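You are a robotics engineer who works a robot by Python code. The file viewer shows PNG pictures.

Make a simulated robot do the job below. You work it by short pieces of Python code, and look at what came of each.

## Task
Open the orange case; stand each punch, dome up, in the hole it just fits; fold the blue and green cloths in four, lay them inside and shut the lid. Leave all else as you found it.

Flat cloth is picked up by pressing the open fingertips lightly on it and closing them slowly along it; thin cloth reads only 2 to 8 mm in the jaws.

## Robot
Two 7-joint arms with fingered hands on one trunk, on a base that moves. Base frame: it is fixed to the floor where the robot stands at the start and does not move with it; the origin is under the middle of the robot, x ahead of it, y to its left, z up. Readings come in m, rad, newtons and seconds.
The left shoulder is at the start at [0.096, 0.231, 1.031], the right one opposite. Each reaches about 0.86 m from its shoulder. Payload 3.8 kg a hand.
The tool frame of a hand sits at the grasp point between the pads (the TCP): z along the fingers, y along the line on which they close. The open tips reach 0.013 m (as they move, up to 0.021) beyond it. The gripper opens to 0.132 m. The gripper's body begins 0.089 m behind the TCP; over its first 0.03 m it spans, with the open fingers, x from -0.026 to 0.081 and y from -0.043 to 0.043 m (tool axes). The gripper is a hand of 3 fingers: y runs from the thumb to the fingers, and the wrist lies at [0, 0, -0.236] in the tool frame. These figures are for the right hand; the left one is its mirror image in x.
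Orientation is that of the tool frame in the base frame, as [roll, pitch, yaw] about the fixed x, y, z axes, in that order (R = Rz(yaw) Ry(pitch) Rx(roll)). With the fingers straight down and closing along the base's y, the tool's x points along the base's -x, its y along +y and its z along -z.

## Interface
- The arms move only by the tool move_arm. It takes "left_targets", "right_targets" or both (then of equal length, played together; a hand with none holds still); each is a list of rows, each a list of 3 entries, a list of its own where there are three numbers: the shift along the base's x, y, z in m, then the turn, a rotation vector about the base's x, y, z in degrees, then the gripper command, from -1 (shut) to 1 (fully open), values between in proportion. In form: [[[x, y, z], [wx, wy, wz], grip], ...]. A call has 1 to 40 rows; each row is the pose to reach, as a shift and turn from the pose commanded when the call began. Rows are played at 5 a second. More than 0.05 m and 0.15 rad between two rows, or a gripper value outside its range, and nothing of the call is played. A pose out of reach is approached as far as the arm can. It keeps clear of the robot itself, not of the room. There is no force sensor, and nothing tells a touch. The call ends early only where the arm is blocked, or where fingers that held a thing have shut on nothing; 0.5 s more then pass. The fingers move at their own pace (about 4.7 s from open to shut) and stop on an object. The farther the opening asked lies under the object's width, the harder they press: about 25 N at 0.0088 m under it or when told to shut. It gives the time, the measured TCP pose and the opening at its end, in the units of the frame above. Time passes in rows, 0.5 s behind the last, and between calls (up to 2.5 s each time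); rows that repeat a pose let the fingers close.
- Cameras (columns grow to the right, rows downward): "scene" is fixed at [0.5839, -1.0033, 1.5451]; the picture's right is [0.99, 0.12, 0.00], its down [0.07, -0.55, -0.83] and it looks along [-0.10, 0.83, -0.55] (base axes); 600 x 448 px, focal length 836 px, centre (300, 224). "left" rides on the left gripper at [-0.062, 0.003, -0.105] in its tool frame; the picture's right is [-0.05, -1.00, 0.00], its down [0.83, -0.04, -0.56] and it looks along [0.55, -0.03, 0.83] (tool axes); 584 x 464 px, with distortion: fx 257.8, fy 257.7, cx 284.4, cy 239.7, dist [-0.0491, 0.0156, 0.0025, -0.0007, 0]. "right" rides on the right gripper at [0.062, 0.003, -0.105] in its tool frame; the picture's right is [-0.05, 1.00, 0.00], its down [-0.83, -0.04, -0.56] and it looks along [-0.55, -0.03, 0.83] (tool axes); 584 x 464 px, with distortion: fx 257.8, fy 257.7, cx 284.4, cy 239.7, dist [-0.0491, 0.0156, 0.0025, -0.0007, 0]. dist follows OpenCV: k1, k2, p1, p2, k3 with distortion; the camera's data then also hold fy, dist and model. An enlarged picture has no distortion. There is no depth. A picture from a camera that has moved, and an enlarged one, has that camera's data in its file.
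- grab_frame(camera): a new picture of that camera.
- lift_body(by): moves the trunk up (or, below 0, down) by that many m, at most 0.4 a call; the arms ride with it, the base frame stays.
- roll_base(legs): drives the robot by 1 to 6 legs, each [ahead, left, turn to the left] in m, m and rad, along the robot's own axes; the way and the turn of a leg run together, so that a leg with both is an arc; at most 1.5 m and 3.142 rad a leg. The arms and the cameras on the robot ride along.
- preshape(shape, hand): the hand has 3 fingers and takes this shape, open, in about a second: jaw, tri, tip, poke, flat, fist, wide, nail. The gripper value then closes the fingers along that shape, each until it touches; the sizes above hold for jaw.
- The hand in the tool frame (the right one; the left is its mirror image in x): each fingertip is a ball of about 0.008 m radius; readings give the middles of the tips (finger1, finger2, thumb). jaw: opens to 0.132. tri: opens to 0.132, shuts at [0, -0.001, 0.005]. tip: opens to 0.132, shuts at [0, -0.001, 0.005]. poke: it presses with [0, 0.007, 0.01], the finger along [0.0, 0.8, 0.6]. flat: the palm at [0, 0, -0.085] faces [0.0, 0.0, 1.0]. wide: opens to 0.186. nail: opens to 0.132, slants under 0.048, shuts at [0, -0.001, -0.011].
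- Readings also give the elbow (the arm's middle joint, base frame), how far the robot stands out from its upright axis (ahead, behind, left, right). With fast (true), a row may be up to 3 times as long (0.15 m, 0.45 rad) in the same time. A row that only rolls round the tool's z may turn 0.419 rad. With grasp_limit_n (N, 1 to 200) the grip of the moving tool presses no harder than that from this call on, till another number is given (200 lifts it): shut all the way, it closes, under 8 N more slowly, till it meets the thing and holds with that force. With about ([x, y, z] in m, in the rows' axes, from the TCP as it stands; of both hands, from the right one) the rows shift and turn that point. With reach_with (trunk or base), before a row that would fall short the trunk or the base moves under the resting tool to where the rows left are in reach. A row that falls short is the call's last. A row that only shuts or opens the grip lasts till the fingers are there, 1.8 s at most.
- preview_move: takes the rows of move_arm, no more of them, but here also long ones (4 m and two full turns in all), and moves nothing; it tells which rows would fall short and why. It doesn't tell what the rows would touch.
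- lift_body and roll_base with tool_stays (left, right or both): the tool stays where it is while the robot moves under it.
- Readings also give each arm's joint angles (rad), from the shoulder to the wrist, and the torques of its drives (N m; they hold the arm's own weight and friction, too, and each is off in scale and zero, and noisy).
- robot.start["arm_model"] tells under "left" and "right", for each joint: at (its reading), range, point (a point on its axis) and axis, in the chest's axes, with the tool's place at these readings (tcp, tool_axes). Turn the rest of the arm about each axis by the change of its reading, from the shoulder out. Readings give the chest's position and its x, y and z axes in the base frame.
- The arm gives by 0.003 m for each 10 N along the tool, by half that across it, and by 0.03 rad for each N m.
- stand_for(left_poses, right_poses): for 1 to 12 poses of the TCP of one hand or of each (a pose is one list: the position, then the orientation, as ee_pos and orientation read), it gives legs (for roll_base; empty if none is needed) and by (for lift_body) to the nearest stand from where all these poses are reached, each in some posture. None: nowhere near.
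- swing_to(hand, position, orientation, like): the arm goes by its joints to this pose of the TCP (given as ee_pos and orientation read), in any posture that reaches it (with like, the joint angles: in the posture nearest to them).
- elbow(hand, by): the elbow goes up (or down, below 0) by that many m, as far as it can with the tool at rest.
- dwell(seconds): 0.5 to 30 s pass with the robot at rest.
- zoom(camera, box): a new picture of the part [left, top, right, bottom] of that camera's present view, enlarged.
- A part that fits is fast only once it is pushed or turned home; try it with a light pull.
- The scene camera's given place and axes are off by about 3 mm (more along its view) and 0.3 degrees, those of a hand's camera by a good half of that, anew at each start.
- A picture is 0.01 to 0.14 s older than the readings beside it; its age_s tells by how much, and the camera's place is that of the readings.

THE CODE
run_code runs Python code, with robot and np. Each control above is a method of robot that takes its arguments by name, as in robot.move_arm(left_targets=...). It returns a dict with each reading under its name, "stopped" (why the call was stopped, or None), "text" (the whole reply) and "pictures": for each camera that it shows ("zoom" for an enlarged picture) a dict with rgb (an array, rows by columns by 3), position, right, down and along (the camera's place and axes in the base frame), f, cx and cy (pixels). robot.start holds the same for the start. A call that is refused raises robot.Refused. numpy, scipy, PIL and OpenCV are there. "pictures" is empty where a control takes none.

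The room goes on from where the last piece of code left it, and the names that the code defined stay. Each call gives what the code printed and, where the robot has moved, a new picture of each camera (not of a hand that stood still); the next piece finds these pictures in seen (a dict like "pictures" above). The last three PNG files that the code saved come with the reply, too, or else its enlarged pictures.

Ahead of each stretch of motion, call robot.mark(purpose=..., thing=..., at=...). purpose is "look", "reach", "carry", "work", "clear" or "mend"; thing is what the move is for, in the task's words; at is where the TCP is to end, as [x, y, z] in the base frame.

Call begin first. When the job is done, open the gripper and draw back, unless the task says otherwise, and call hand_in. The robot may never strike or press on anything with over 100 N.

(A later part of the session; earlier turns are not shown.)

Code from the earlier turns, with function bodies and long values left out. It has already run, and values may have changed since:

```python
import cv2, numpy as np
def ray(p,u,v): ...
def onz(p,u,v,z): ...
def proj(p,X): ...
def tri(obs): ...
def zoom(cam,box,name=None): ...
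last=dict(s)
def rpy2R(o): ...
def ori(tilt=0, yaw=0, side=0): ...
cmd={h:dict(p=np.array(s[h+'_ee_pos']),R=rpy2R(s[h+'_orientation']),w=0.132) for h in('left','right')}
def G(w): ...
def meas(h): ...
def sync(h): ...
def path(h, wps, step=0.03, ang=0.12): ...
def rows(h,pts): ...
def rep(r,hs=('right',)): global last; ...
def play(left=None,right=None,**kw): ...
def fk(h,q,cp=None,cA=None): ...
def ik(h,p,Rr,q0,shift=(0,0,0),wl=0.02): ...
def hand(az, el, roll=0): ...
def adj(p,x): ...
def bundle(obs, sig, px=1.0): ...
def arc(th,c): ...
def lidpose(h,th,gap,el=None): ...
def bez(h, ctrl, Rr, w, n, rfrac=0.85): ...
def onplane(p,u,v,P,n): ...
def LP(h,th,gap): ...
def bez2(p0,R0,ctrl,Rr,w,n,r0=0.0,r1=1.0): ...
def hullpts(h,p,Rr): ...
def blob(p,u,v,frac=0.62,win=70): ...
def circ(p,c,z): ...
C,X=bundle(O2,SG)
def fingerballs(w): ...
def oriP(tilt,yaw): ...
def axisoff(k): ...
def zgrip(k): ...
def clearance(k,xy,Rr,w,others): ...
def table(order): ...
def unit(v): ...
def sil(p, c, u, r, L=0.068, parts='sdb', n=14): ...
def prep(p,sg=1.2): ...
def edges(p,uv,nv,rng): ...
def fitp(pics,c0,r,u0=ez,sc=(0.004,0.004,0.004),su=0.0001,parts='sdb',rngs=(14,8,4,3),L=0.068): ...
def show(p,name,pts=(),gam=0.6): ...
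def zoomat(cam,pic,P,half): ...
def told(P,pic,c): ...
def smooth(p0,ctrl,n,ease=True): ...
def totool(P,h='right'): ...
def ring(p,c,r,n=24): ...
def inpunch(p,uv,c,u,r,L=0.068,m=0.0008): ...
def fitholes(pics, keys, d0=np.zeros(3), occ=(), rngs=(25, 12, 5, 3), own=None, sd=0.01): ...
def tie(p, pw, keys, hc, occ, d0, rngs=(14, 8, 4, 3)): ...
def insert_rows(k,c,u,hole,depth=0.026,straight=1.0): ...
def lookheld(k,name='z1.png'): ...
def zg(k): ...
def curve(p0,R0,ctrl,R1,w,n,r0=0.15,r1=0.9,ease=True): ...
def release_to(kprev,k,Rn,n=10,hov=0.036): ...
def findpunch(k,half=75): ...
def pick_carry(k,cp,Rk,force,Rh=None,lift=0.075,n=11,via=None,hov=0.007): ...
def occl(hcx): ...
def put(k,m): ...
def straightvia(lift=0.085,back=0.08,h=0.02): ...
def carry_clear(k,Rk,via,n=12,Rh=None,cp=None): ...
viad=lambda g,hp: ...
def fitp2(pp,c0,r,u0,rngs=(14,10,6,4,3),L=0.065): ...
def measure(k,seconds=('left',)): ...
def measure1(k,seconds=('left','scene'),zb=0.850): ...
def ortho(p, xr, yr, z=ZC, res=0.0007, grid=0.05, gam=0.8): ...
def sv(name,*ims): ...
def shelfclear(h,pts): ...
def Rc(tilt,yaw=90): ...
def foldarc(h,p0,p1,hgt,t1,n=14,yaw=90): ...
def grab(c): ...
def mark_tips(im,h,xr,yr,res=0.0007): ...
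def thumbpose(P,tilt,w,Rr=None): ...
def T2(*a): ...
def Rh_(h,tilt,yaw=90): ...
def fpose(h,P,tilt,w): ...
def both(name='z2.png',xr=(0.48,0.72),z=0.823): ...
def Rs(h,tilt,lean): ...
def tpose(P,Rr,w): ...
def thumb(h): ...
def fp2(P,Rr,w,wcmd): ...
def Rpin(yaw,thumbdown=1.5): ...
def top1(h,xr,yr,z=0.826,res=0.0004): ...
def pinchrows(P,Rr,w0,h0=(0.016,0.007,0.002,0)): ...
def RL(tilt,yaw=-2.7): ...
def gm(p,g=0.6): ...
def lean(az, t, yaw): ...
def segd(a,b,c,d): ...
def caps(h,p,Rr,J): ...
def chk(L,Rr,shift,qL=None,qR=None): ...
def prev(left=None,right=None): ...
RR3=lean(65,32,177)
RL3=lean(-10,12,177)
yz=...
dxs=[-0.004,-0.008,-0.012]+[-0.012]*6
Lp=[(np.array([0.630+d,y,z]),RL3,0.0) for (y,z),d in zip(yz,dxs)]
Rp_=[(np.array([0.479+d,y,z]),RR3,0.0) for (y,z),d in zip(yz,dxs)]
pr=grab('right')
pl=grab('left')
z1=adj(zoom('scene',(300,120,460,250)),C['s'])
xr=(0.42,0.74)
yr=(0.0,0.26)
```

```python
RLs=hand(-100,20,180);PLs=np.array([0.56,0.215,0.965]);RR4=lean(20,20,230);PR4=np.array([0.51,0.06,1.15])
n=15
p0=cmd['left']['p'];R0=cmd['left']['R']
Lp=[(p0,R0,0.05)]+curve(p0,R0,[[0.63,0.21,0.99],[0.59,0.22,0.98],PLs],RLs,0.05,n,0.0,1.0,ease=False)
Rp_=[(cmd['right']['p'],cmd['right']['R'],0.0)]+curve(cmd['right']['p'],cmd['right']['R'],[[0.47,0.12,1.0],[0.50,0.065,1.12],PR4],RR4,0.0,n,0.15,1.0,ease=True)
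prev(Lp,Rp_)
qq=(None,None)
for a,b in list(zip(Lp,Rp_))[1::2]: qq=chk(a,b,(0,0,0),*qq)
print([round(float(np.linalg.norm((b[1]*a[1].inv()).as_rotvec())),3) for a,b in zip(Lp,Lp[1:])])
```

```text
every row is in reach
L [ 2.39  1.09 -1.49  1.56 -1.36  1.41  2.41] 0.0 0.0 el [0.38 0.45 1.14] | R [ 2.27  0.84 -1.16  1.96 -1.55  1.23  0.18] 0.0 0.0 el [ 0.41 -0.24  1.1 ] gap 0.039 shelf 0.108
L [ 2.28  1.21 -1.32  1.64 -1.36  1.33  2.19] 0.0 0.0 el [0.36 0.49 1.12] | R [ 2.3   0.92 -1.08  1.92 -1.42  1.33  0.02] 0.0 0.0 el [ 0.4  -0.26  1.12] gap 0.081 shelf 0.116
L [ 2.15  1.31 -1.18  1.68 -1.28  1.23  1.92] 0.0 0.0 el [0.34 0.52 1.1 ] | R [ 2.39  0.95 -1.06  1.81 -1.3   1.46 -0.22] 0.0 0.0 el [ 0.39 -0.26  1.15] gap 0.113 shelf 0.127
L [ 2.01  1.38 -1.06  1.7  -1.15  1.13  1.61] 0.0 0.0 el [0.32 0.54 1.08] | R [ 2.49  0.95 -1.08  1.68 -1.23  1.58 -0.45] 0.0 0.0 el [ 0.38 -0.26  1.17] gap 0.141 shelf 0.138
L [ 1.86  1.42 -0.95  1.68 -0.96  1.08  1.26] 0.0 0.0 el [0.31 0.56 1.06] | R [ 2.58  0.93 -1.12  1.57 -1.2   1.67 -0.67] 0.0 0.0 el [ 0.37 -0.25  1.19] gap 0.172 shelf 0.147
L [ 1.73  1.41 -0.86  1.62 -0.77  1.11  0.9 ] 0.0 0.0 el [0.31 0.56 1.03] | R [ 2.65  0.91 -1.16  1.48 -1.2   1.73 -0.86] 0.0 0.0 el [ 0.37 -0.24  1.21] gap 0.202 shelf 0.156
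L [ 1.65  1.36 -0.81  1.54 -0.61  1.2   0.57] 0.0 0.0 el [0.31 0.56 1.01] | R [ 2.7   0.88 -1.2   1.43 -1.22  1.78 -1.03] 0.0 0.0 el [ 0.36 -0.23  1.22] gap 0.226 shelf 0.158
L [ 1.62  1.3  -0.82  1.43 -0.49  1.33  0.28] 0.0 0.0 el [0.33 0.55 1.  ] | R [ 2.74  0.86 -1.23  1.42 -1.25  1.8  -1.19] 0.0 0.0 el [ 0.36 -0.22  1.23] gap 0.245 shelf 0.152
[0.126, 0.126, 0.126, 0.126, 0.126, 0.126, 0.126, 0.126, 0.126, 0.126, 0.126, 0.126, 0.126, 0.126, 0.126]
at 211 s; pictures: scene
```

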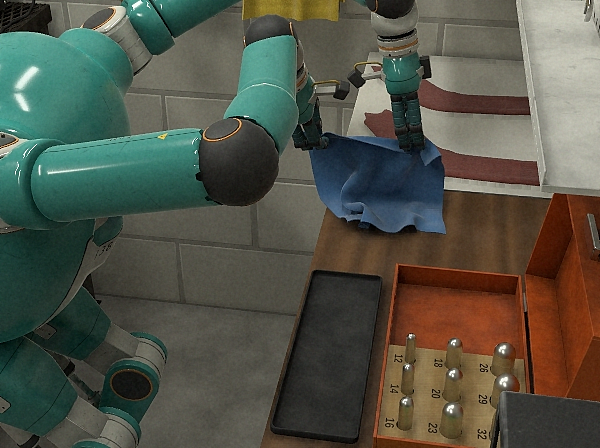

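```python
PR4=np.array([0.52,0.06,1.15])
Rp_=[(cmd['right']['p'],cmd['right']['R'],0.0)]+curve(cmd['right']['p'],cmd['right']['R'],[[0.475,0.12,1.0],[0.51,0.065,1.12],PR4],RR4,0.0,n,0.15,1.0,ease=True)
robot.mark(purpose='mend',thing='blue cloth',at=list(map(float,PLs)))
r=play(Lp,Rp_)
```

```text
left [0.559, 0.2153, 0.9657] [-3.141, -1.223, -1.749] w 0.0494 elbow [0.3241, 0.5501, 1.0269] q [1.761, 1.354, -1.059, 1.433, -0.351, 1.295, 0.171] tq [9.65, 6.36, 5.27, 0.95, 1.09, 0.06, 0.05]
right [0.5192, 0.0601, 1.1503] [2.962, -0.3, 0.902] w 0.0 elbow [0.369, -0.211, 1.2149] q [2.66, 0.817, -1.112, 1.381, -1.335, 1.876, -1.196] tq [13.31, 3.48, 5.02, -2.35, -0.33, -0.23, -0.09]
stopped None clock 214.9
 err left [-0.001   0.0003  0.0007] [-0.07  0.   -0.18]
 err right [-0.0008  0.0001  0.0003] [-0.02  0.04  0.12]
at 215 s; pictures: scene, right, left
```

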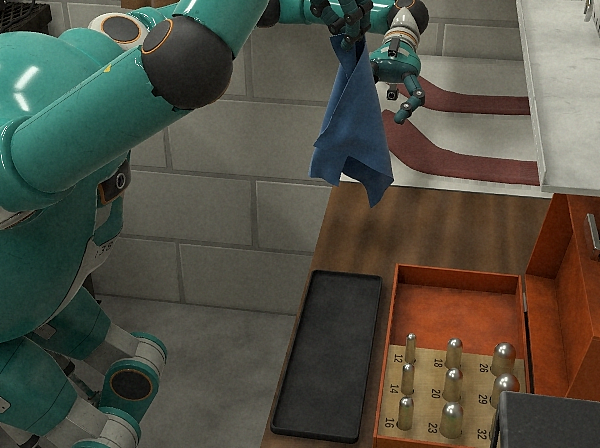

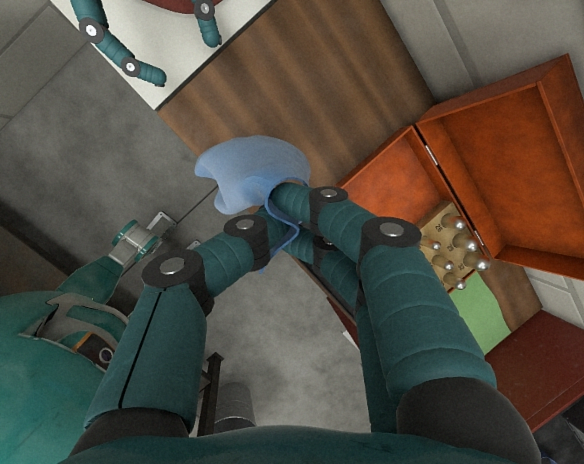

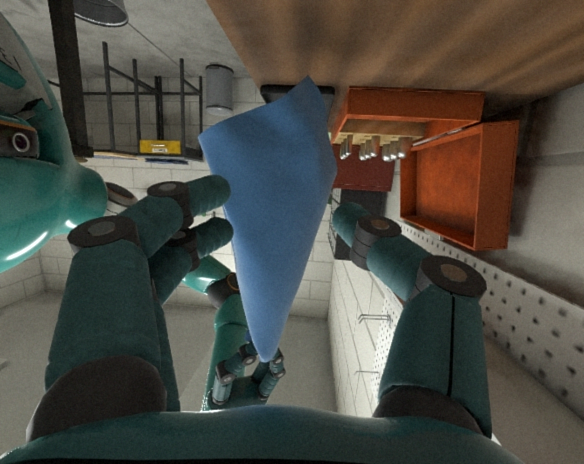

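```python
pr=grab('right');pl=grab('left');z1=adj(zoom('scene',(270,20,510,240)),C['s'])
sv('s.png',gm(z1)); show(pr,'r.png');show(pl,'l.png')
```

```text
at 217 s; pictures: s.png, r.png, l.png
```

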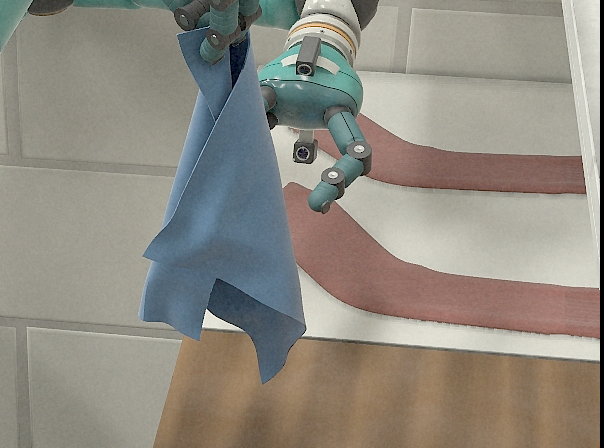

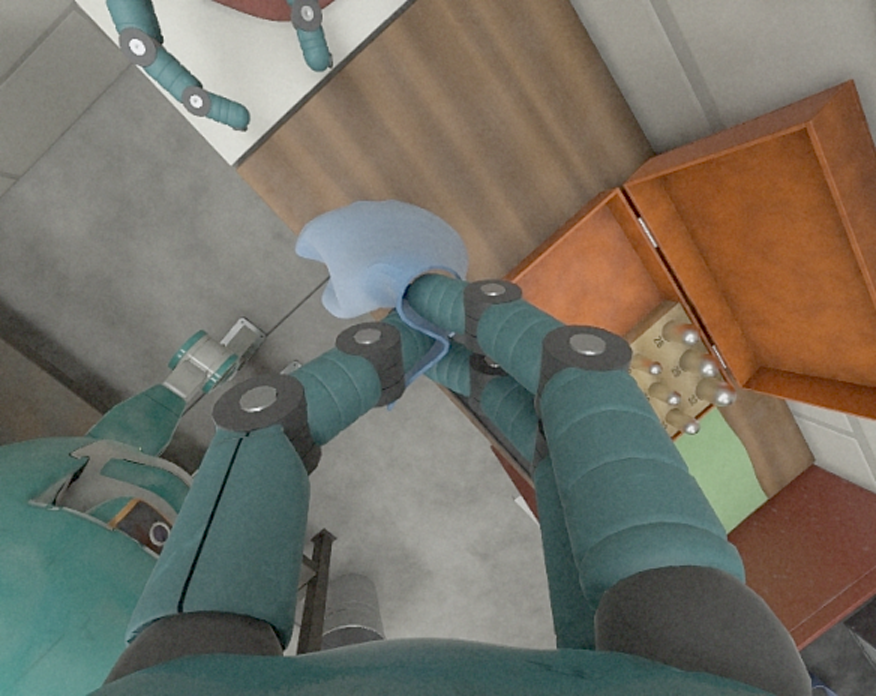

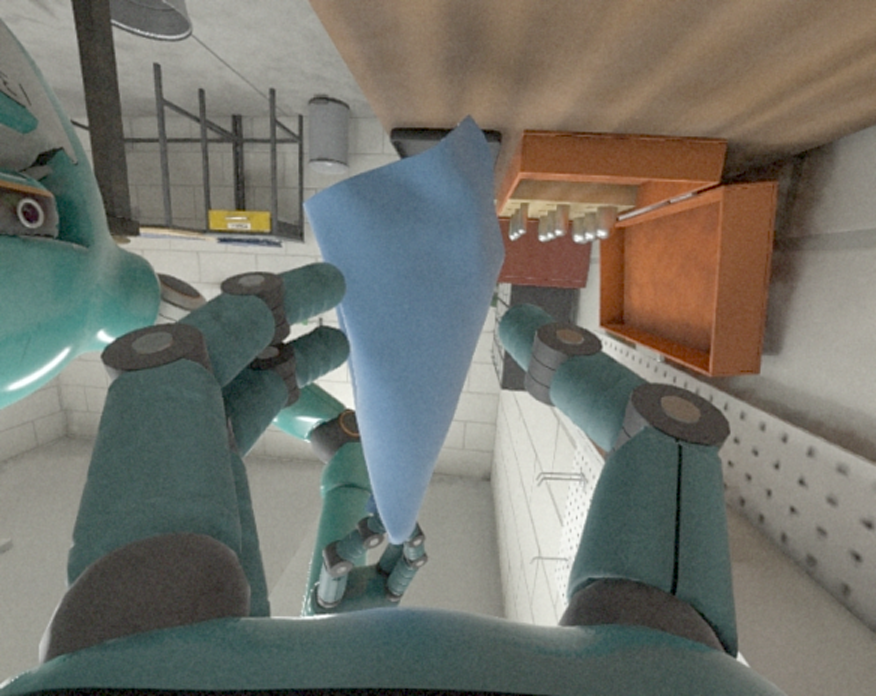

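```python
Bt,_=meas('right')
for nm,(u,v) in dict(A=(143,255),C=(198,340),D=(263,383),pl=(140,320),p2=(215,278)).items():
    print(nm,[(onz(z1,u,v,z).round(3),round(float(np.linalg.norm(onz(z1,u,v,z)-Bt)),3)) for z in ((0.94,0.95,0.96,0.97) if nm in('A','p2') else (0.86,0.88,0.9,0.92))])
print('D',tri([(z1,263,383),(pl,469/1.5,116/1.5)]),'pleat',tri([(z1,140,320),(pl,305/1.5,204/1.5)]))
for roll in (180,0):
    print('roll',roll)
    Rl=hand(-60,12,roll);zd=Rl.apply([0,0,1]);A0=np.array([0.55,0.06,0.965]);Rr_=([0.60,0.06,1.14],lean(-30,20,180))
    qL=np.array(last['left_joint angles'])
    if roll==0: qL=qL+np.array([0,0,0,0,0,0,-2.8])
    q=chk((A0-zd*0.08,Rl),Rr_,(0,0,0),qL)
    q=chk((A0,Rl),Rr_,(0,0,0),*q)
    q=chk(([0.50,0.06,1.0],hand(-35,45,roll)),([0.63,0.05,1.11],lean(0,22,90)),(0,0,0),*q)
    for y,z in [(0.03,1.06),(0.15,0.93),(0.06,0.835)]:
        q=chk(([0.465,y,z],lean(0,10,roll-3)),([0.665,y,z],lean(15,28,-3)),(0,0,0),*q)
```

```text
A [(array([0.463, 0.137, 0.94 ]), 0.231), (array([0.465, 0.118, 0.95 ]), 0.216), (array([0.467, 0.1  , 0.96 ]), 0.201), (array([0.469, 0.081, 0.97 ]), 0.188)]
C [(array([0.505, 0.151, 0.86 ]), 0.304), (array([0.507, 0.117, 0.88 ]), 0.277), (array([0.51 , 0.084, 0.9  ]), 0.252), (array([0.512, 0.05 , 0.92 ]), 0.231)]
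D [(array([0.559, 0.093, 0.86 ]), 0.295), (array([0.56 , 0.061, 0.88 ]), 0.273), (array([0.561, 0.029, 0.9  ]), 0.256), (array([ 0.561, -0.003,  0.92 ]), 0.242)]
pl [(array([0.456, 0.177, 0.86 ]), 0.319), (array([0.46 , 0.142, 0.88 ]), 0.289), (array([0.464, 0.108, 0.9  ]), 0.261), (array([0.467, 0.074, 0.92 ]), 0.236)]
p2 [(array([0.519, 0.107, 0.94 ]), 0.216), (array([0.521, 0.089, 0.95 ]), 0.202), (array([0.522, 0.071, 0.96 ]), 0.191), (array([0.523, 0.052, 0.97 ]), 0.181)]
D (array([0.5583, 0.094 , 0.8594]), [0.0007, 0.0007]) pleat (array([0.4628, 0.0979, 0.9081]), [0.0028, 0.0028])
roll 180
L [ 2.06  1.65 -1.49  2.38  0.13 -0.13  0.01] 0.0 0.0 el [0.26 0.59 1.09] | R [ 2.79  0.51 -1.5   0.78 -1.38  1.92 -0.75] 0.0 0.0 el [ 0.36 -0.11  1.23] gap 0.172 shelf 0.28
L [ 2.01  1.36 -1.43  2.23  0.22 -0.27 -0.1 ] 0.0 0.0 el [0.33 0.54 1.06] | R [ 2.81  0.51 -1.55  0.78 -1.34  1.9  -0.75] 0.0 0.0 el [ 0.35 -0.1   1.23] gap 0.147 shelf 0.252
L [ 2.35  1.1  -1.19  2.23  1.33 -1.28 -0.4 ] 0.0 0.0 el [0.37 0.45 1.14] | R [ 2.7   0.7  -1.45  1.05 -1.39  1.7   0.94] 0.0 0.0 el [ 0.37 -0.17  1.21] gap 0.096 shelf 0.269
L [ 2.65  0.68 -1.26  1.5   1.95 -1.8  -0.17] 0.0 0.0 el [0.38 0.31 1.21] | R [ 2.52  0.86 -1.36  1.27 -1.51  1.5   2.62] 0.0 0.0 el [ 0.39 -0.23  1.17] gap 0.018 shelf 0.235
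L [ 2.39  1.07 -1.33  2.04  1.81 -1.59 -0.13] 0.0 0.0 el [0.38 0.44 1.14] | R [ 2.34  0.56 -1.36  1.23 -1.73  1.38  2.85] 0.0 0.0 el [ 0.42 -0.14  1.1 ] gap 0.025 shelf 0.246
L [ 2.29  0.76 -1.45  1.94  1.61 -1.46  0.05] 0.0 0.0 el [0.42 0.36 1.1 ] | R [ 2.05  0.78 -1.26  1.54 -1.94  1.33  2.88] 0.0 0.0 el [ 0.43 -0.24  1.03] gap 0.025 shelf 0.277
roll 0
L [ 2.31  1.64 -1.79  2.38 -0.44 -0.14 -2.55] 0.0 0.0 el [0.26 0.58 1.11] | R [ 2.79  0.51 -1.5   0.78 -1.38  1.92 -0.75] 0.0 0.0 el [ 0.36 -0.11  1.23] gap 0.148 shelf 0.27
L [ 2.38  1.34 -1.88  2.22 -0.48 -0.3  -2.45] 0.0 0.0 el [0.33 0.52 1.12] | R [ 2.81  0.51 -1.55  0.78 -1.34  1.9  -0.75] 0.0 0.0 el [ 0.35 -0.1   1.23] gap 0.113 shelf 0.236
L [ 2.95  1.06 -1.96  2.37  1.04 -0.85 -2.98] 0.017 0.16 el [0.31 0.42 1.25] | R [ 2.7   0.7  -1.45  1.05 -1.39  1.7   0.94] 0.0 0.0 el [ 0.37 -0.17  1.21] gap 0.058 shelf 0.243
L [ 2.44  0.61 -0.93  1.65  1.74 -1.99 -2.98] 0.022 0.16 el [0.41 0.3  1.15] | R [ 2.52  0.86 -1.36  1.27 -1.51  1.5   2.62] 0.0 0.0 el [ 0.39 -0.23  1.17] gap 0.019 shelf 0.204
L [ 2.04  0.87 -0.85  2.1   1.62 -1.99 -2.98] 0.019 0.14 el [0.41 0.41 1.05] | R [ 2.34  0.56 -1.36  1.23 -1.73  1.38  2.85] 0.0 0.0 el [ 0.42 -0.14  1.1 ] gap 0.019 shelf 0.232
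L [ 2.31  0.75 -1.47  1.98  1.57 -1.45 -2.98] 0.006 0.06 el [0.42 0.35 1.1 ] | R [ 2.05  0.78 -1.26  1.54 -1.94  1.33  2.88] 0.0 0.0 el [ 0.43 -0.24  1.03] gap 0.019 shelf 0.279
at 217 s; pictures: none, as the robot has not moved
```

```python
RR5=lean(-30,20,180);PR5=np.array([0.60,0.06,1.14]);RL5=hand(-62,12,180);PL5=np.array([0.528,0.172,0.995])
n=8
Lp=curve(cmd['left']['p'],cmd['left']['R'],[[0.535,0.20,0.985],PL5],RL5,0.05,n,0.0,1.0,ease=False)
Rp_=curve(cmd['right']['p'],cmd['right']['R'],[PR5],RR5,0.0,n,0.0,1.0,ease=False)
prev(Lp,Rp_)
robot.mark(purpose='reach',thing='blue cloth',at=list(map(float,PL5)))
r=play(Lp,Rp_)
```

```text
every row is in reach
left [0.527, 0.1723, 0.9952] [3.117, -1.363, -1.054] w 0.0494 elbow [0.2252, 0.6032, 1.0781] q [1.761, 1.74, -1.159, 2.264, -0.464, 0.138, 0.607] tq [5.57, 5.68, 5.27, 0.2, 0.28, -0.3, -0.06]
right [0.5988, 0.06, 1.1401] [2.965, -0.304, 0.023] w 0.0 elbow [0.3659, -0.1071, 1.22] q [2.737, 0.506, -1.344, 0.796, -1.517, 1.981, -0.723] tq [15.89, 5.73, 3.73, -1.88, -0.37, -0.03, 0.03]
stopped None clock 220.3
 err left [-0.001   0.0003  0.0002] [-0.22  0.21  0.23]
 err right [-0.0012  0.      0.0001] [ 0.19 -0.18 -0.19]
at 220 s; pictures: scene, right, left
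```

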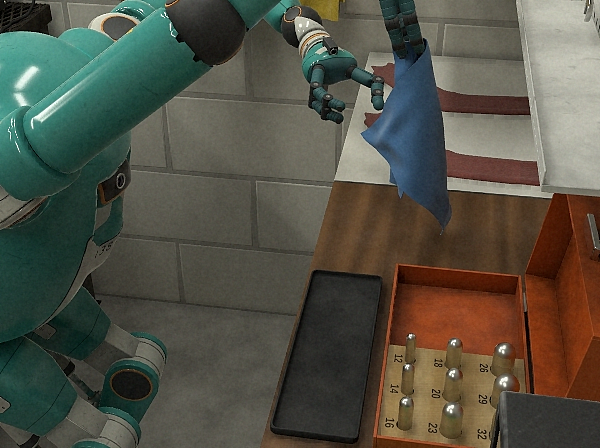

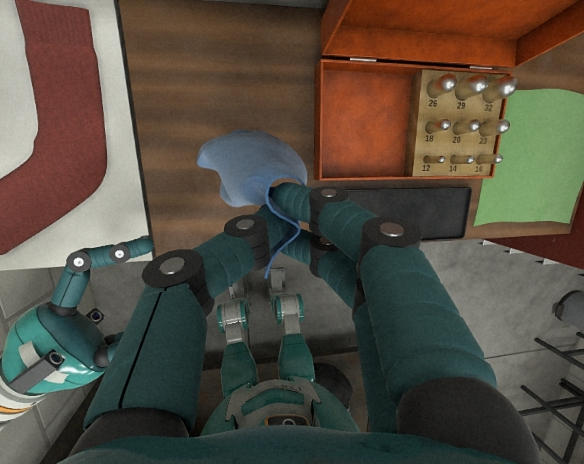

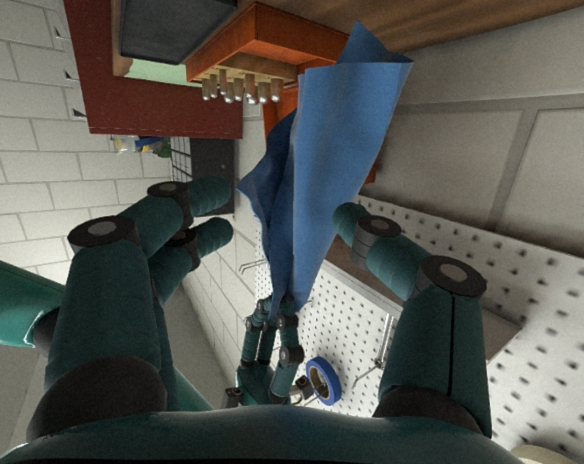

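```python
pr=grab('right');pl=grab('left');z1=adj(zoom('scene',(310,20,550,240)),C['s'])
sv('s.png',gm(z1)); show(pr,'r.png');show(pl,'l.png')
```

```text
at 222 s; pictures: s.png, r.png, l.png
```

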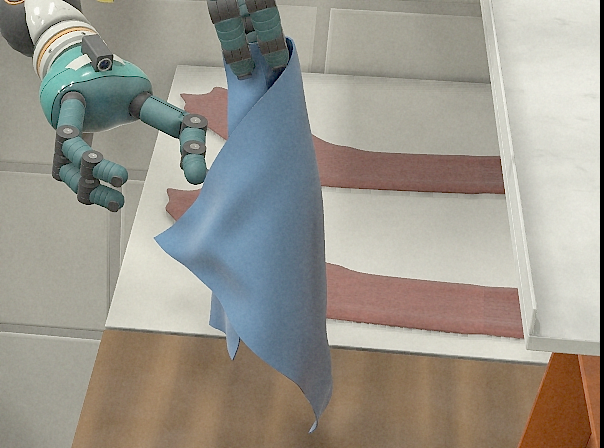

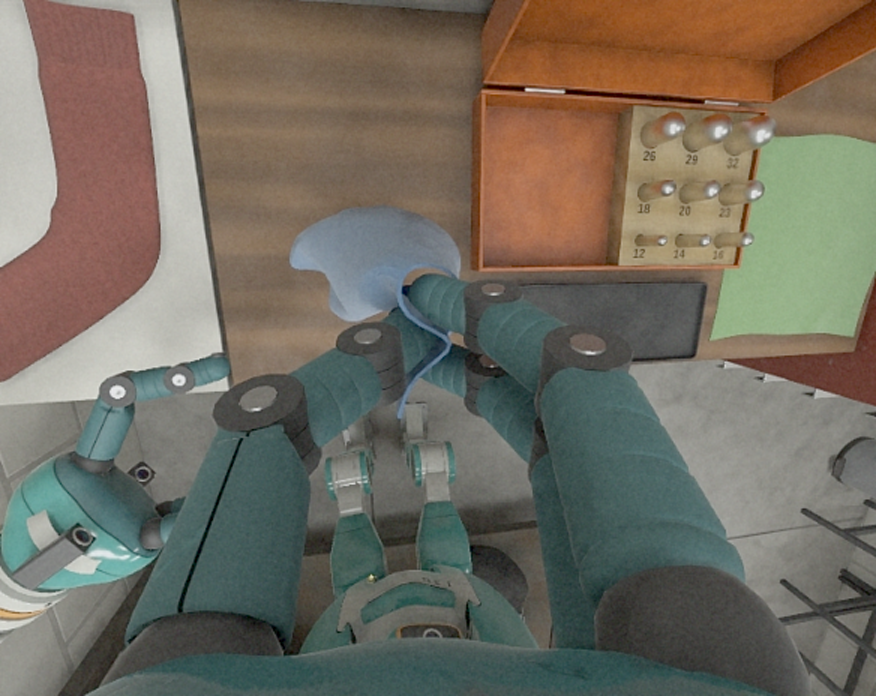

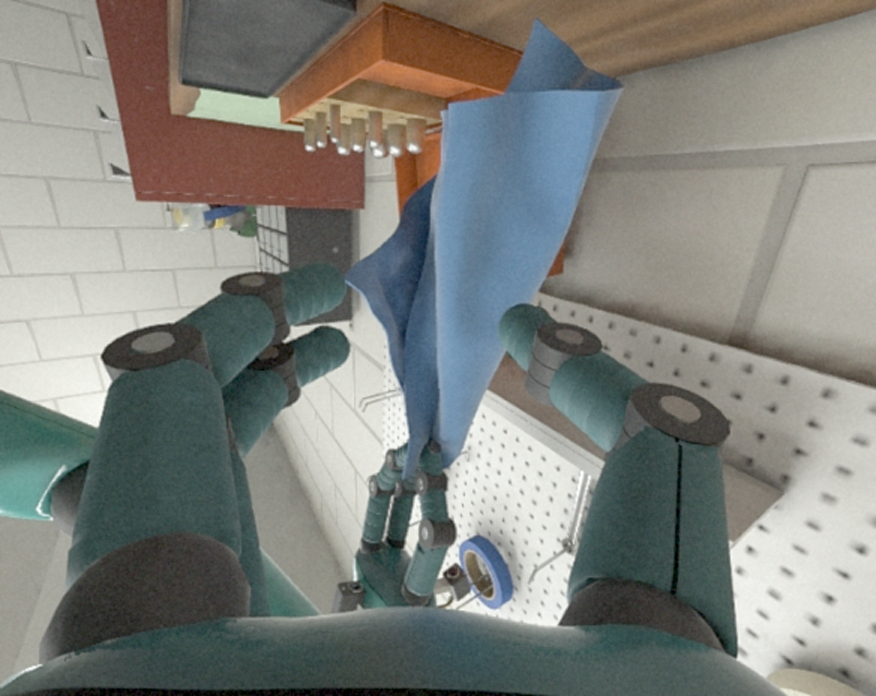

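```python
Ap=tri([(z1,154,238),(pl,345/1.5,277/1.5)]);print('A',Ap)
def edge3(pa,ptsa,pb,polyb):
    # for pixels in picture a, best match on a polyline in picture b
    polyb=np.array(polyb,float);dense=np.concatenate([np.linspace(a,b,25) for a,b in zip(polyb,polyb[1:])])
    for u,v in ptsa:
        res=[tri([(pa,u,v),(pb,x,y)]) for x,y in dense];k=int(np.argmin([r_[1][0] for r_ in res]));print((u,v),res[k][0].round(3),res[k][1][0])
print('edge AB');edge3(z1,[(175,223),(195,203),(208,170),(230,130),(265,95)],pl,np.array([(345,277),(365,295),(385,330),(393,365),(408,410),(408,470)])/1.5)
print('edge AD');edge3(z1,[(175,260),(210,288),(237,335)],pl,np.array([(345,277),(360,258),(395,232),(410,205),(435,178)])/1.5)
print('C',tri([(z1,232,360),(pl,442/1.5,111/1.5)]))
zl=zoom('left',(190,90,370,330));sv('z1.png',gm(zl))
```

```text
A (array([0.5351, 0.0634, 0.996 ]), [0.0006, 0.0006])
edge AB
(175, 223) [0.55  0.059 1.011] 0.0
(195, 203) [0.563 0.051 1.031] 0.0001
(208, 170) [0.571 0.05  1.056] 0.0001
(230, 130) [0.584 0.042 1.089] 0.0003
(265, 95) [0.604 0.012 1.127] 0.0003
edge AD
(175, 260) [0.551 0.062 0.981] 0.0
(210, 288) [0.576 0.037 0.973] 0.0004
(237, 335) [ 0.596 -0.07   1.   ] 0.0
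C (array([0.595 , 0.0559, 0.905 ]), [0.0004, 0.0004])
at 225 s; pictures: z1.png
```

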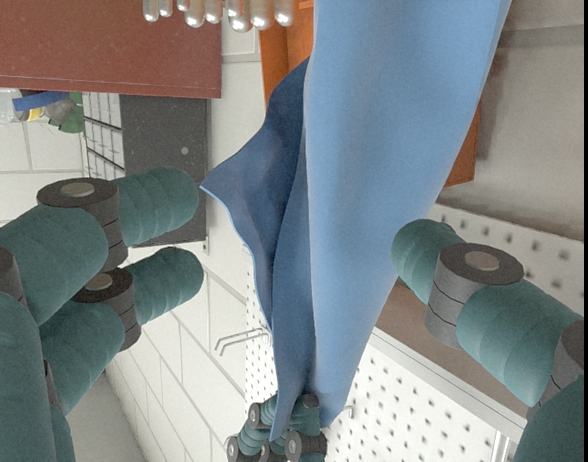

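```python
RL6=hand(-42,20,180);zd=RL6.apply([0,0,1]);yd=RL6.apply([0,1,0]);Pg=np.array([0.567,0.052,0.995])-0.004*zd+0.004*yd
pts=curve(cmd['left']['p'],cmd['left']['R'],[Pg-zd*0.085+yd*0.004,Pg-zd*0.04+yd*0.004,Pg],RL6,0.044,7,0,0.6)
pts+=[(Pg,RL6,0.0),(Pg,RL6,0.0)]
A_=Ap[0]
print([round(float(min(np.linalg.norm(p+R.apply(t)-A_) for t in([0.012,0.031,0.005],[-0.012,0.031,0.005],[0,-0.031,0.004]))),3) for p,R,w in pts])
prev(pts,None)
robot.mark(purpose='reach',thing='blue cloth',at=list(map(float,Pg)))
r=play(pts,None,grasp_limit_n=18)
print(r['left_fingertips'])
pl=grab('left');z1=adj(zoom('scene',(310,20,550,240)),C['s'])
sv('s.png',gm(z1)); show(pl,'l.png')
```

```text
[0.066, 0.046, 0.031, 0.024, 0.027, 0.033, 0.038, 0.038, 0.038]
every row is in reach
left [0.5607, 0.0512, 0.9965] [3.13, -1.222, -0.725] w 0.0 elbow [0.3242, 0.4561, 1.215] q [2.81, 1.152, -2.11, 2.288, 0.284, -0.621, 0.412] tq [8.02, 1.23, 4.47, -1.23, -0.58, -0.22, -0.04]
stopped None clock 231.1
 err left [-0.0008 -0.0003  0.0001] [-0.18  0.14 -0.16]
[[-0.0115, 0.0034, 0.0051], [0.0119, 0.0038, 0.0063], [0.0008, -0.0056, 0.0052]]
at 232 s; pictures: scene, left, s.png, l.png
```

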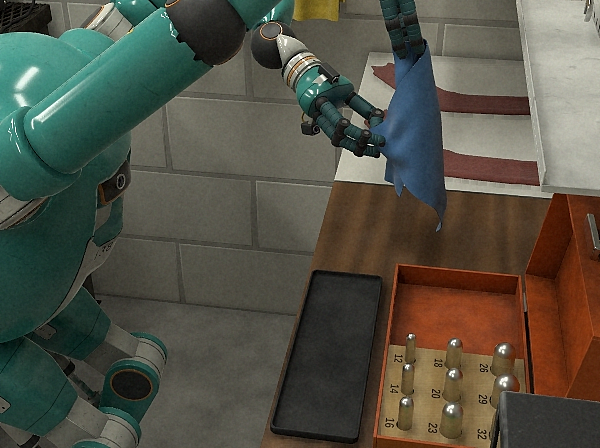

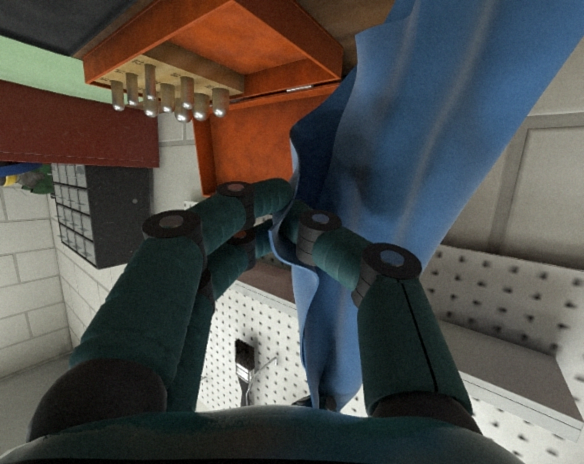

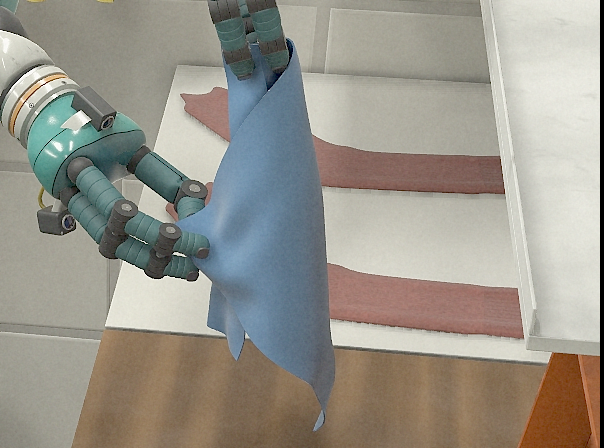

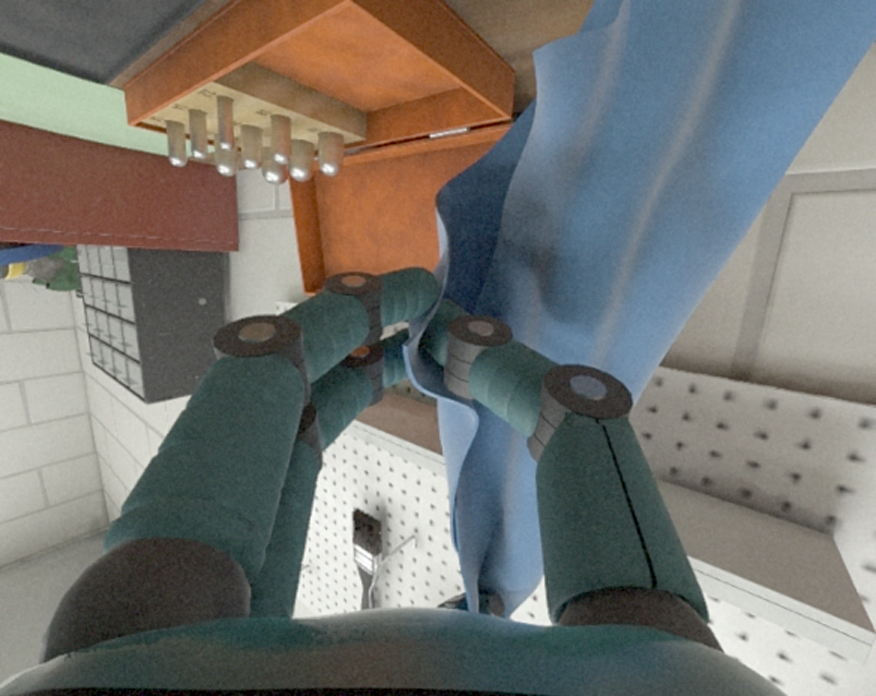

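```python
n=23
RL7=lean(-20,14,177);PL7=np.array([0.478,0.035,1.07]);PR7=np.array([0.668,0.035,1.07])
Lp=curve(cmd['left']['p'],cmd['left']['R'],[[0.545,0.048,0.995],[0.50,0.04,1.0],PL7],RL7,0.0,n,0.15,1.0,ease=False)
pr_=smooth(cmd['right']['p'],[[0.615,0.055,1.135],[0.65,0.04,1.11],PR7],n,False)
Rp_=[(p,lean(-30+55*t,20+9*t,180-183*t),0.0) for p,t in zip(pr_,np.arange(1,n+1)/n)]
print([round(float(np.linalg.norm(a[0]-b[0])),3) for a,b in zip(Lp,Rp_)])
print(max(float(np.linalg.norm((b[1]*a[1].inv()).as_rotvec())) for a,b in zip(Rp_,Rp_[1:])),shelfclear('right',Rp_))
prev(Lp,Rp_)
qq=(None,None)
for a,b in list(zip(Lp,Rp_))[1::3]: qq=chk(a,b,(0,0,0),*qq)
```

```text
[0.15, 0.15, 0.151, 0.151, 0.152, 0.152, 0.153, 0.154, 0.155, 0.156, 0.157, 0.158, 0.16, 0.161, 0.163, 0.165, 0.168, 0.17, 0.173, 0.177, 0.181, 0.185, 0.19]
0.14558449087270692 0.073
right hand would fall short: row 23 (row 23: joint 7 at its end (1 is at the shoulder); short by 0.001 m and 0.593 rad; another posture of the arm reaches the last pose; with reach_with the robot looks for a place from which the rows are in reach)
L [ 2.39  1.24 -1.59  2.31  0.55 -0.77 -0.04] 0.0 0.0 el [0.35 0.49 1.13] | R [ 2.78  0.54 -1.48  0.83 -1.4   1.89 -0.44] 0.0 0.0 el [ 0.36 -0.12  1.23] gap 0.127 shelf 0.243
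L [ 2.21  1.19 -1.31  2.31  0.76 -0.96 -0.22] 0.0 0.0 el [0.37 0.49 1.1 ] | R [ 2.77  0.59 -1.49  0.91 -1.39  1.83  0.01] 0.0 0.0 el [ 0.36 -0.13  1.23] gap 0.124 shelf 0.248
L [ 2.19  1.09 -1.15  2.26  1.   -1.18 -0.27] 0.0 0.0 el [0.38 0.46 1.1 ] | R [ 2.74  0.64 -1.46  0.98 -1.42  1.78  0.45] 0.0 0.0 el [ 0.37 -0.15  1.22] gap 0.096 shelf 0.25
L [ 2.25  1.01 -1.1   2.18  1.19 -1.35 -0.25] 0.0 0.0 el [0.39 0.44 1.11] | R [ 2.7   0.69 -1.42  1.05 -1.45  1.73  0.9 ] 0.0 0.0 el [ 0.37 -0.17  1.21] gap 0.079 shelf 0.251
L [ 2.35  0.95 -1.11  2.06  1.38 -1.46 -0.21] 0.0 0.0 el [0.4  0.41 1.13] | R [ 2.65  0.74 -1.37  1.11 -1.48  1.67  1.33] 0.0 0.0 el [ 0.38 -0.18  1.2 ] gap 0.078 shelf 0.251
L [ 2.45  0.88 -1.14  1.92  1.56 -1.55 -0.18] 0.0 0.0 el [0.39 0.39 1.16] | R [ 2.6   0.78 -1.33  1.16 -1.5   1.62  1.76] 0.0 0.0 el [ 0.39 -0.2   1.19] gap 0.075 shelf 0.249
L [ 2.54  0.82 -1.17  1.75  1.74 -1.64 -0.17] 0.0 0.0 el [0.39 0.36 1.18] | R [ 2.54  0.82 -1.3   1.21 -1.51  1.56  2.18] 0.0 0.0 el [ 0.39 -0.22  1.18] gap 0.057 shelf 0.243
L [ 2.62  0.74 -1.21  1.55  1.9  -1.75 -0.17] 0.0 0.0 el [0.38 0.33 1.2 ] | R [ 2.48  0.86 -1.27  1.24 -1.5   1.5   2.6 ] 0.0 0.0 el [ 0.39 -0.23  1.16] gap 0.041 shelf 0.234
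at 232 s; pictures: scene
```

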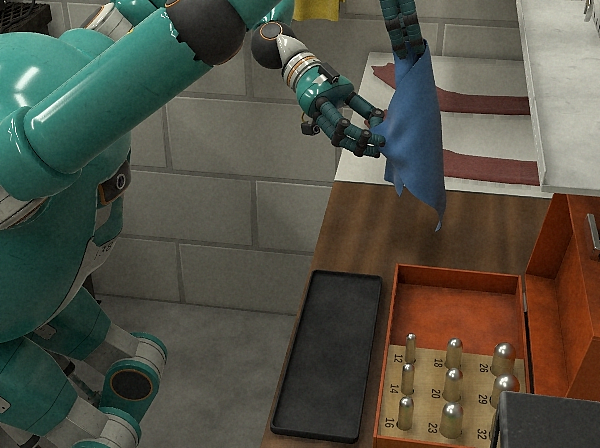

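```python
n=21
def mk(yend):
    Lp=curve(cmd['left']['p'],cmd['left']['R'],[[0.545,0.048,0.995],[0.50,0.04,1.0],PL7],RL7,0.0,n,0.15,1.0,ease=False)
    pr_=smooth(cmd['right']['p'],[[0.615,0.055,1.135],[0.65,0.04,1.11],PR7],n,False)
    Rp_=[(p,lean(-30+50*t,20+9*t,180+(yend-180)*t),0.0) for p,t in zip(pr_,np.arange(1,n+1)/n)]
    return Lp,Rp_
for yend in (8,15):
    Lp,Rp_=mk(yend)
    ext=[(0.07,1.03),(0.12,0.98),(0.16,0.93),(0.11,0.89),(0.07,0.86),(0.06,0.835)]
    print(yend);prev(Lp+[(np.array([0.47,y,z]),RL7,0.0) for y,z in ext],Rp_+[(np.array([0.668,y,z]),Rp_[-1][1],0.0) for y,z in ext])
```

```text
8
every row is in reach
15
every row is in reach
at 232 s; pictures: scene
```

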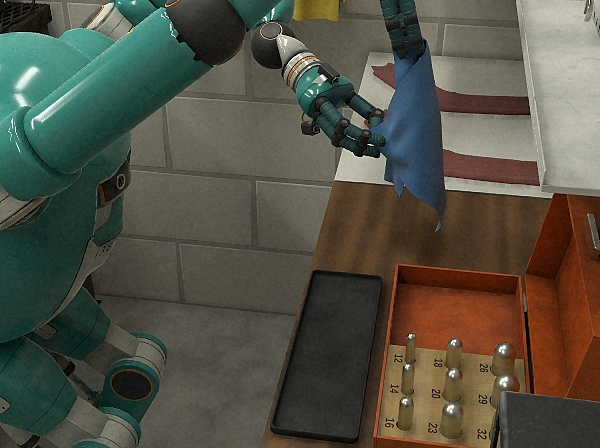

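```python
n=22;PL7=np.array([0.480,0.035,1.075]);PR7=np.array([0.668,0.035,1.075])
Lp,Rp_=mk(8);RR7=Rp_[-1][1]
robot.mark(purpose='mend',thing='blue cloth',at=list(map(float,PL7)))
r=play(Lp,Rp_)
```

```text
left [0.4791, 0.0344, 1.0759] [3.066, -0.229, -0.045] w 0.0 elbow [0.3539, 0.3359, 1.237] q [2.78, 0.775, -1.44, 1.525, 2.042, -1.614, -0.248] tq [9.14, 4.04, 4.07, -1.43, -0.31, 0.39, 0.05]
right [0.6671, 0.0352, 1.0749] [3.027, 0.496, -3.026] w 0.0 elbow [0.392, -0.227, 1.1721] q [2.519, 0.852, -1.309, 1.237, -1.508, 1.504, 2.407] tq [15.75, 3.59, 5.87, -2.01, -0.22, -0.29, -0.07]
stopped None clock 236.6
 err left [-0.0009 -0.0006  0.0009] [-0.15  0.26 -0.1 ]
 err right [-0.0009  0.0002 -0.0001] [ 0.01 -0.11  0.28]
at 237 s; pictures: scene, right, left
```

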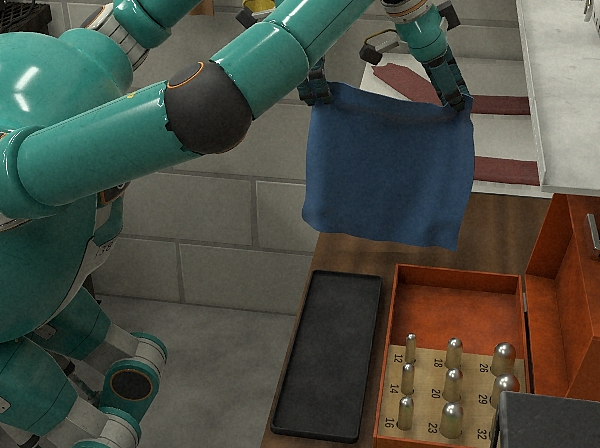

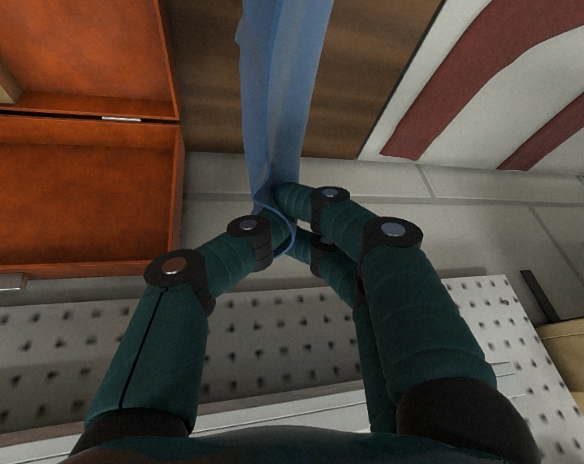

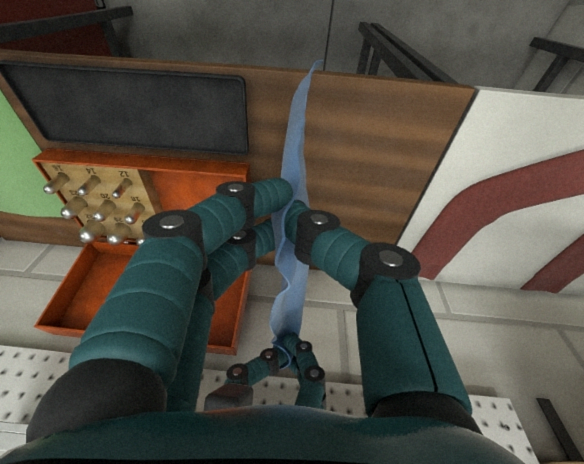

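```python
pr=grab('right');pl=grab('left');z1=adj(zoom('scene',(280,50,520,260)),C['s'])
sv('s.png',gm(z1)); show(pr,'r.png');show(pl,'l.png')
```

```text
at 238 s; pictures: s.png, r.png, l.png
```

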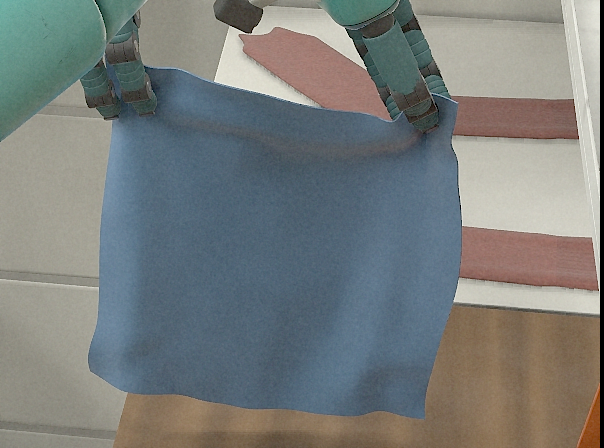

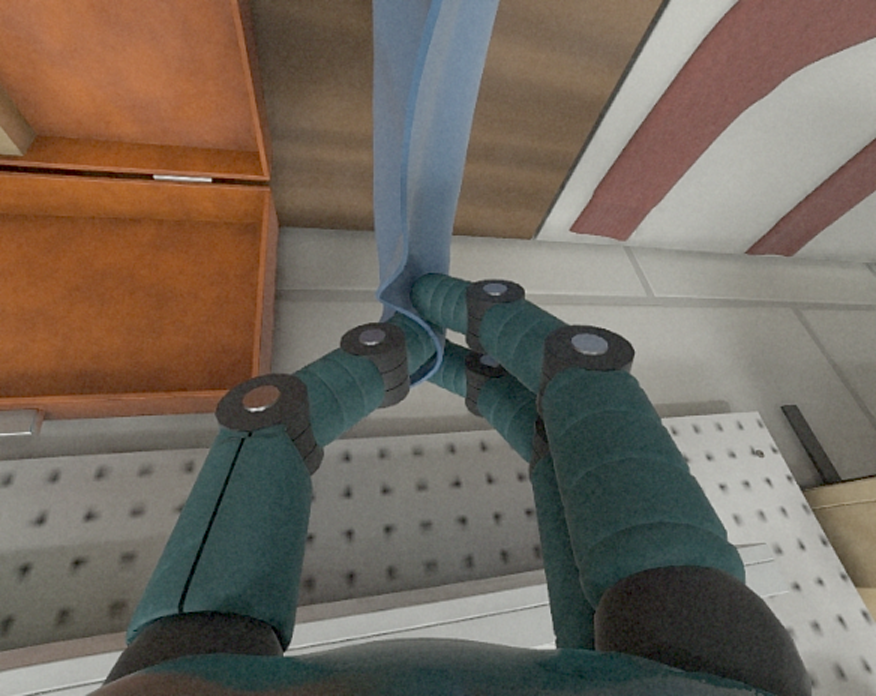

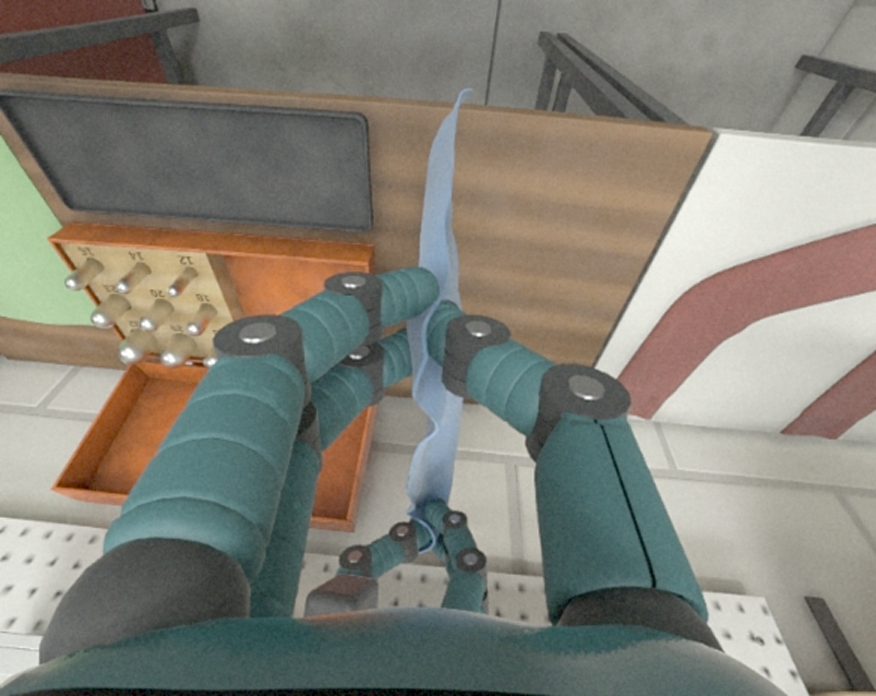

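```python
print('near bottom',tri([(z1,90,372),(pl,470/1.5,89/1.5)]))
def ony(p,u,v,y):
    o,d=ray(p,u,v);return (o+d*(y-o[1])/d[1]).round(3)
for nm,uv_ in dict(farbot=(424,417),midbot=(270,408),nb=(125,393),fartop=(457,102),midtop=(280,100),farmid=(462,220),nearmid=(100,250)).items(): print(nm,ony(z1,*uv_,0.035))
print([onz(pl,u/1.5,v/1.5,0.82).round(3) for u,v in[(712,128),(470,106),(200,84)]])
```

```text
near bottom (array([0.4555, 0.0452, 0.8533]), [0.0003, 0.0003])
farbot [0.69  0.035 0.84 ]
midbot [0.584 0.035 0.84 ]
nb [0.482 0.035 0.844]
fartop [0.687 0.035 1.078]
midtop [0.578 0.035 1.074]
farmid [0.699 0.035 0.996]
nearmid [0.464 0.035 0.958]
[array([0.483, 0.232, 0.82 ]), array([0.473, 0.046, 0.82 ]), array([ 0.457, -0.166,  0.82 ])]
at 238 s; pictures: none, as the robot has not moved
```

```python
yz=[(0.040,1.062),(0.054,1.049),(0.072,1.033),(0.091,1.014),(0.109,0.993),(0.126,0.971),(0.140,0.950),(0.148,0.932)]
dxs=[-0.007,-0.012,-0.013]+[-0.013]*5
Lp=[(np.array([0.478+d,y,z]),RL7,0.0) for (y,z),d in zip(yz,dxs)]
Rp_=[(np.array([0.668+d,y,z]),RR7,0.0) for (y,z),d in zip(yz,dxs)]
prev(Lp,Rp_)
robot.mark(purpose='work',thing='blue cloth',at=[0.465,0.148,0.932])
r=play(Lp,Rp_)
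pr=grab('right');pl=grab('left');z1=adj(zoom('scene',(280,110,500,280)),C['s'])
sv('s.png',gm(z1)); show(pl,'l.png')
xr=(0.40,0.74);yr=(-0.02,0.24)
sv('z1.png',ortho(pr,xr,yr,z=0.823,res=0.0006,grid=0.02),ortho(pl,xr,yr,z=0.823,res=0.0006,grid=0.02),ortho(z1,xr,yr,z=0.823,res=0.0006,grid=0.02))
```

```text
every row is in reach
left [0.464, 0.1482, 0.9328] [3.065, -0.231, -0.044] w 0.0 elbow [0.3569, 0.4631, 1.1609] q [2.484, 1.152, -1.442, 2.11, 1.81, -1.424, -0.124] tq [8.24, 1.97, 4.5, -1.09, -0.15, 0.18, -0.08]
right [0.6542, 0.1483, 0.932] [3.03, 0.497, -3.026] w 0.0 elbow [0.4222, -0.162, 1.1141] q [2.367, 0.616, -1.403, 1.33, -1.695, 1.311, 2.709] tq [16.95, 4.51, 6.37, -2.3, -0.33, -0.24, -0.06]
stopped None clock 241.3
 err left [-0.001   0.0002  0.0008] [-0.21  0.15 -0.06]
 err right [-0.0008  0.0003  0.    ] [-0.14 -0.18  0.2 ]
at 242 s; pictures: scene, right, left, s.png, l.png, z1.png
```

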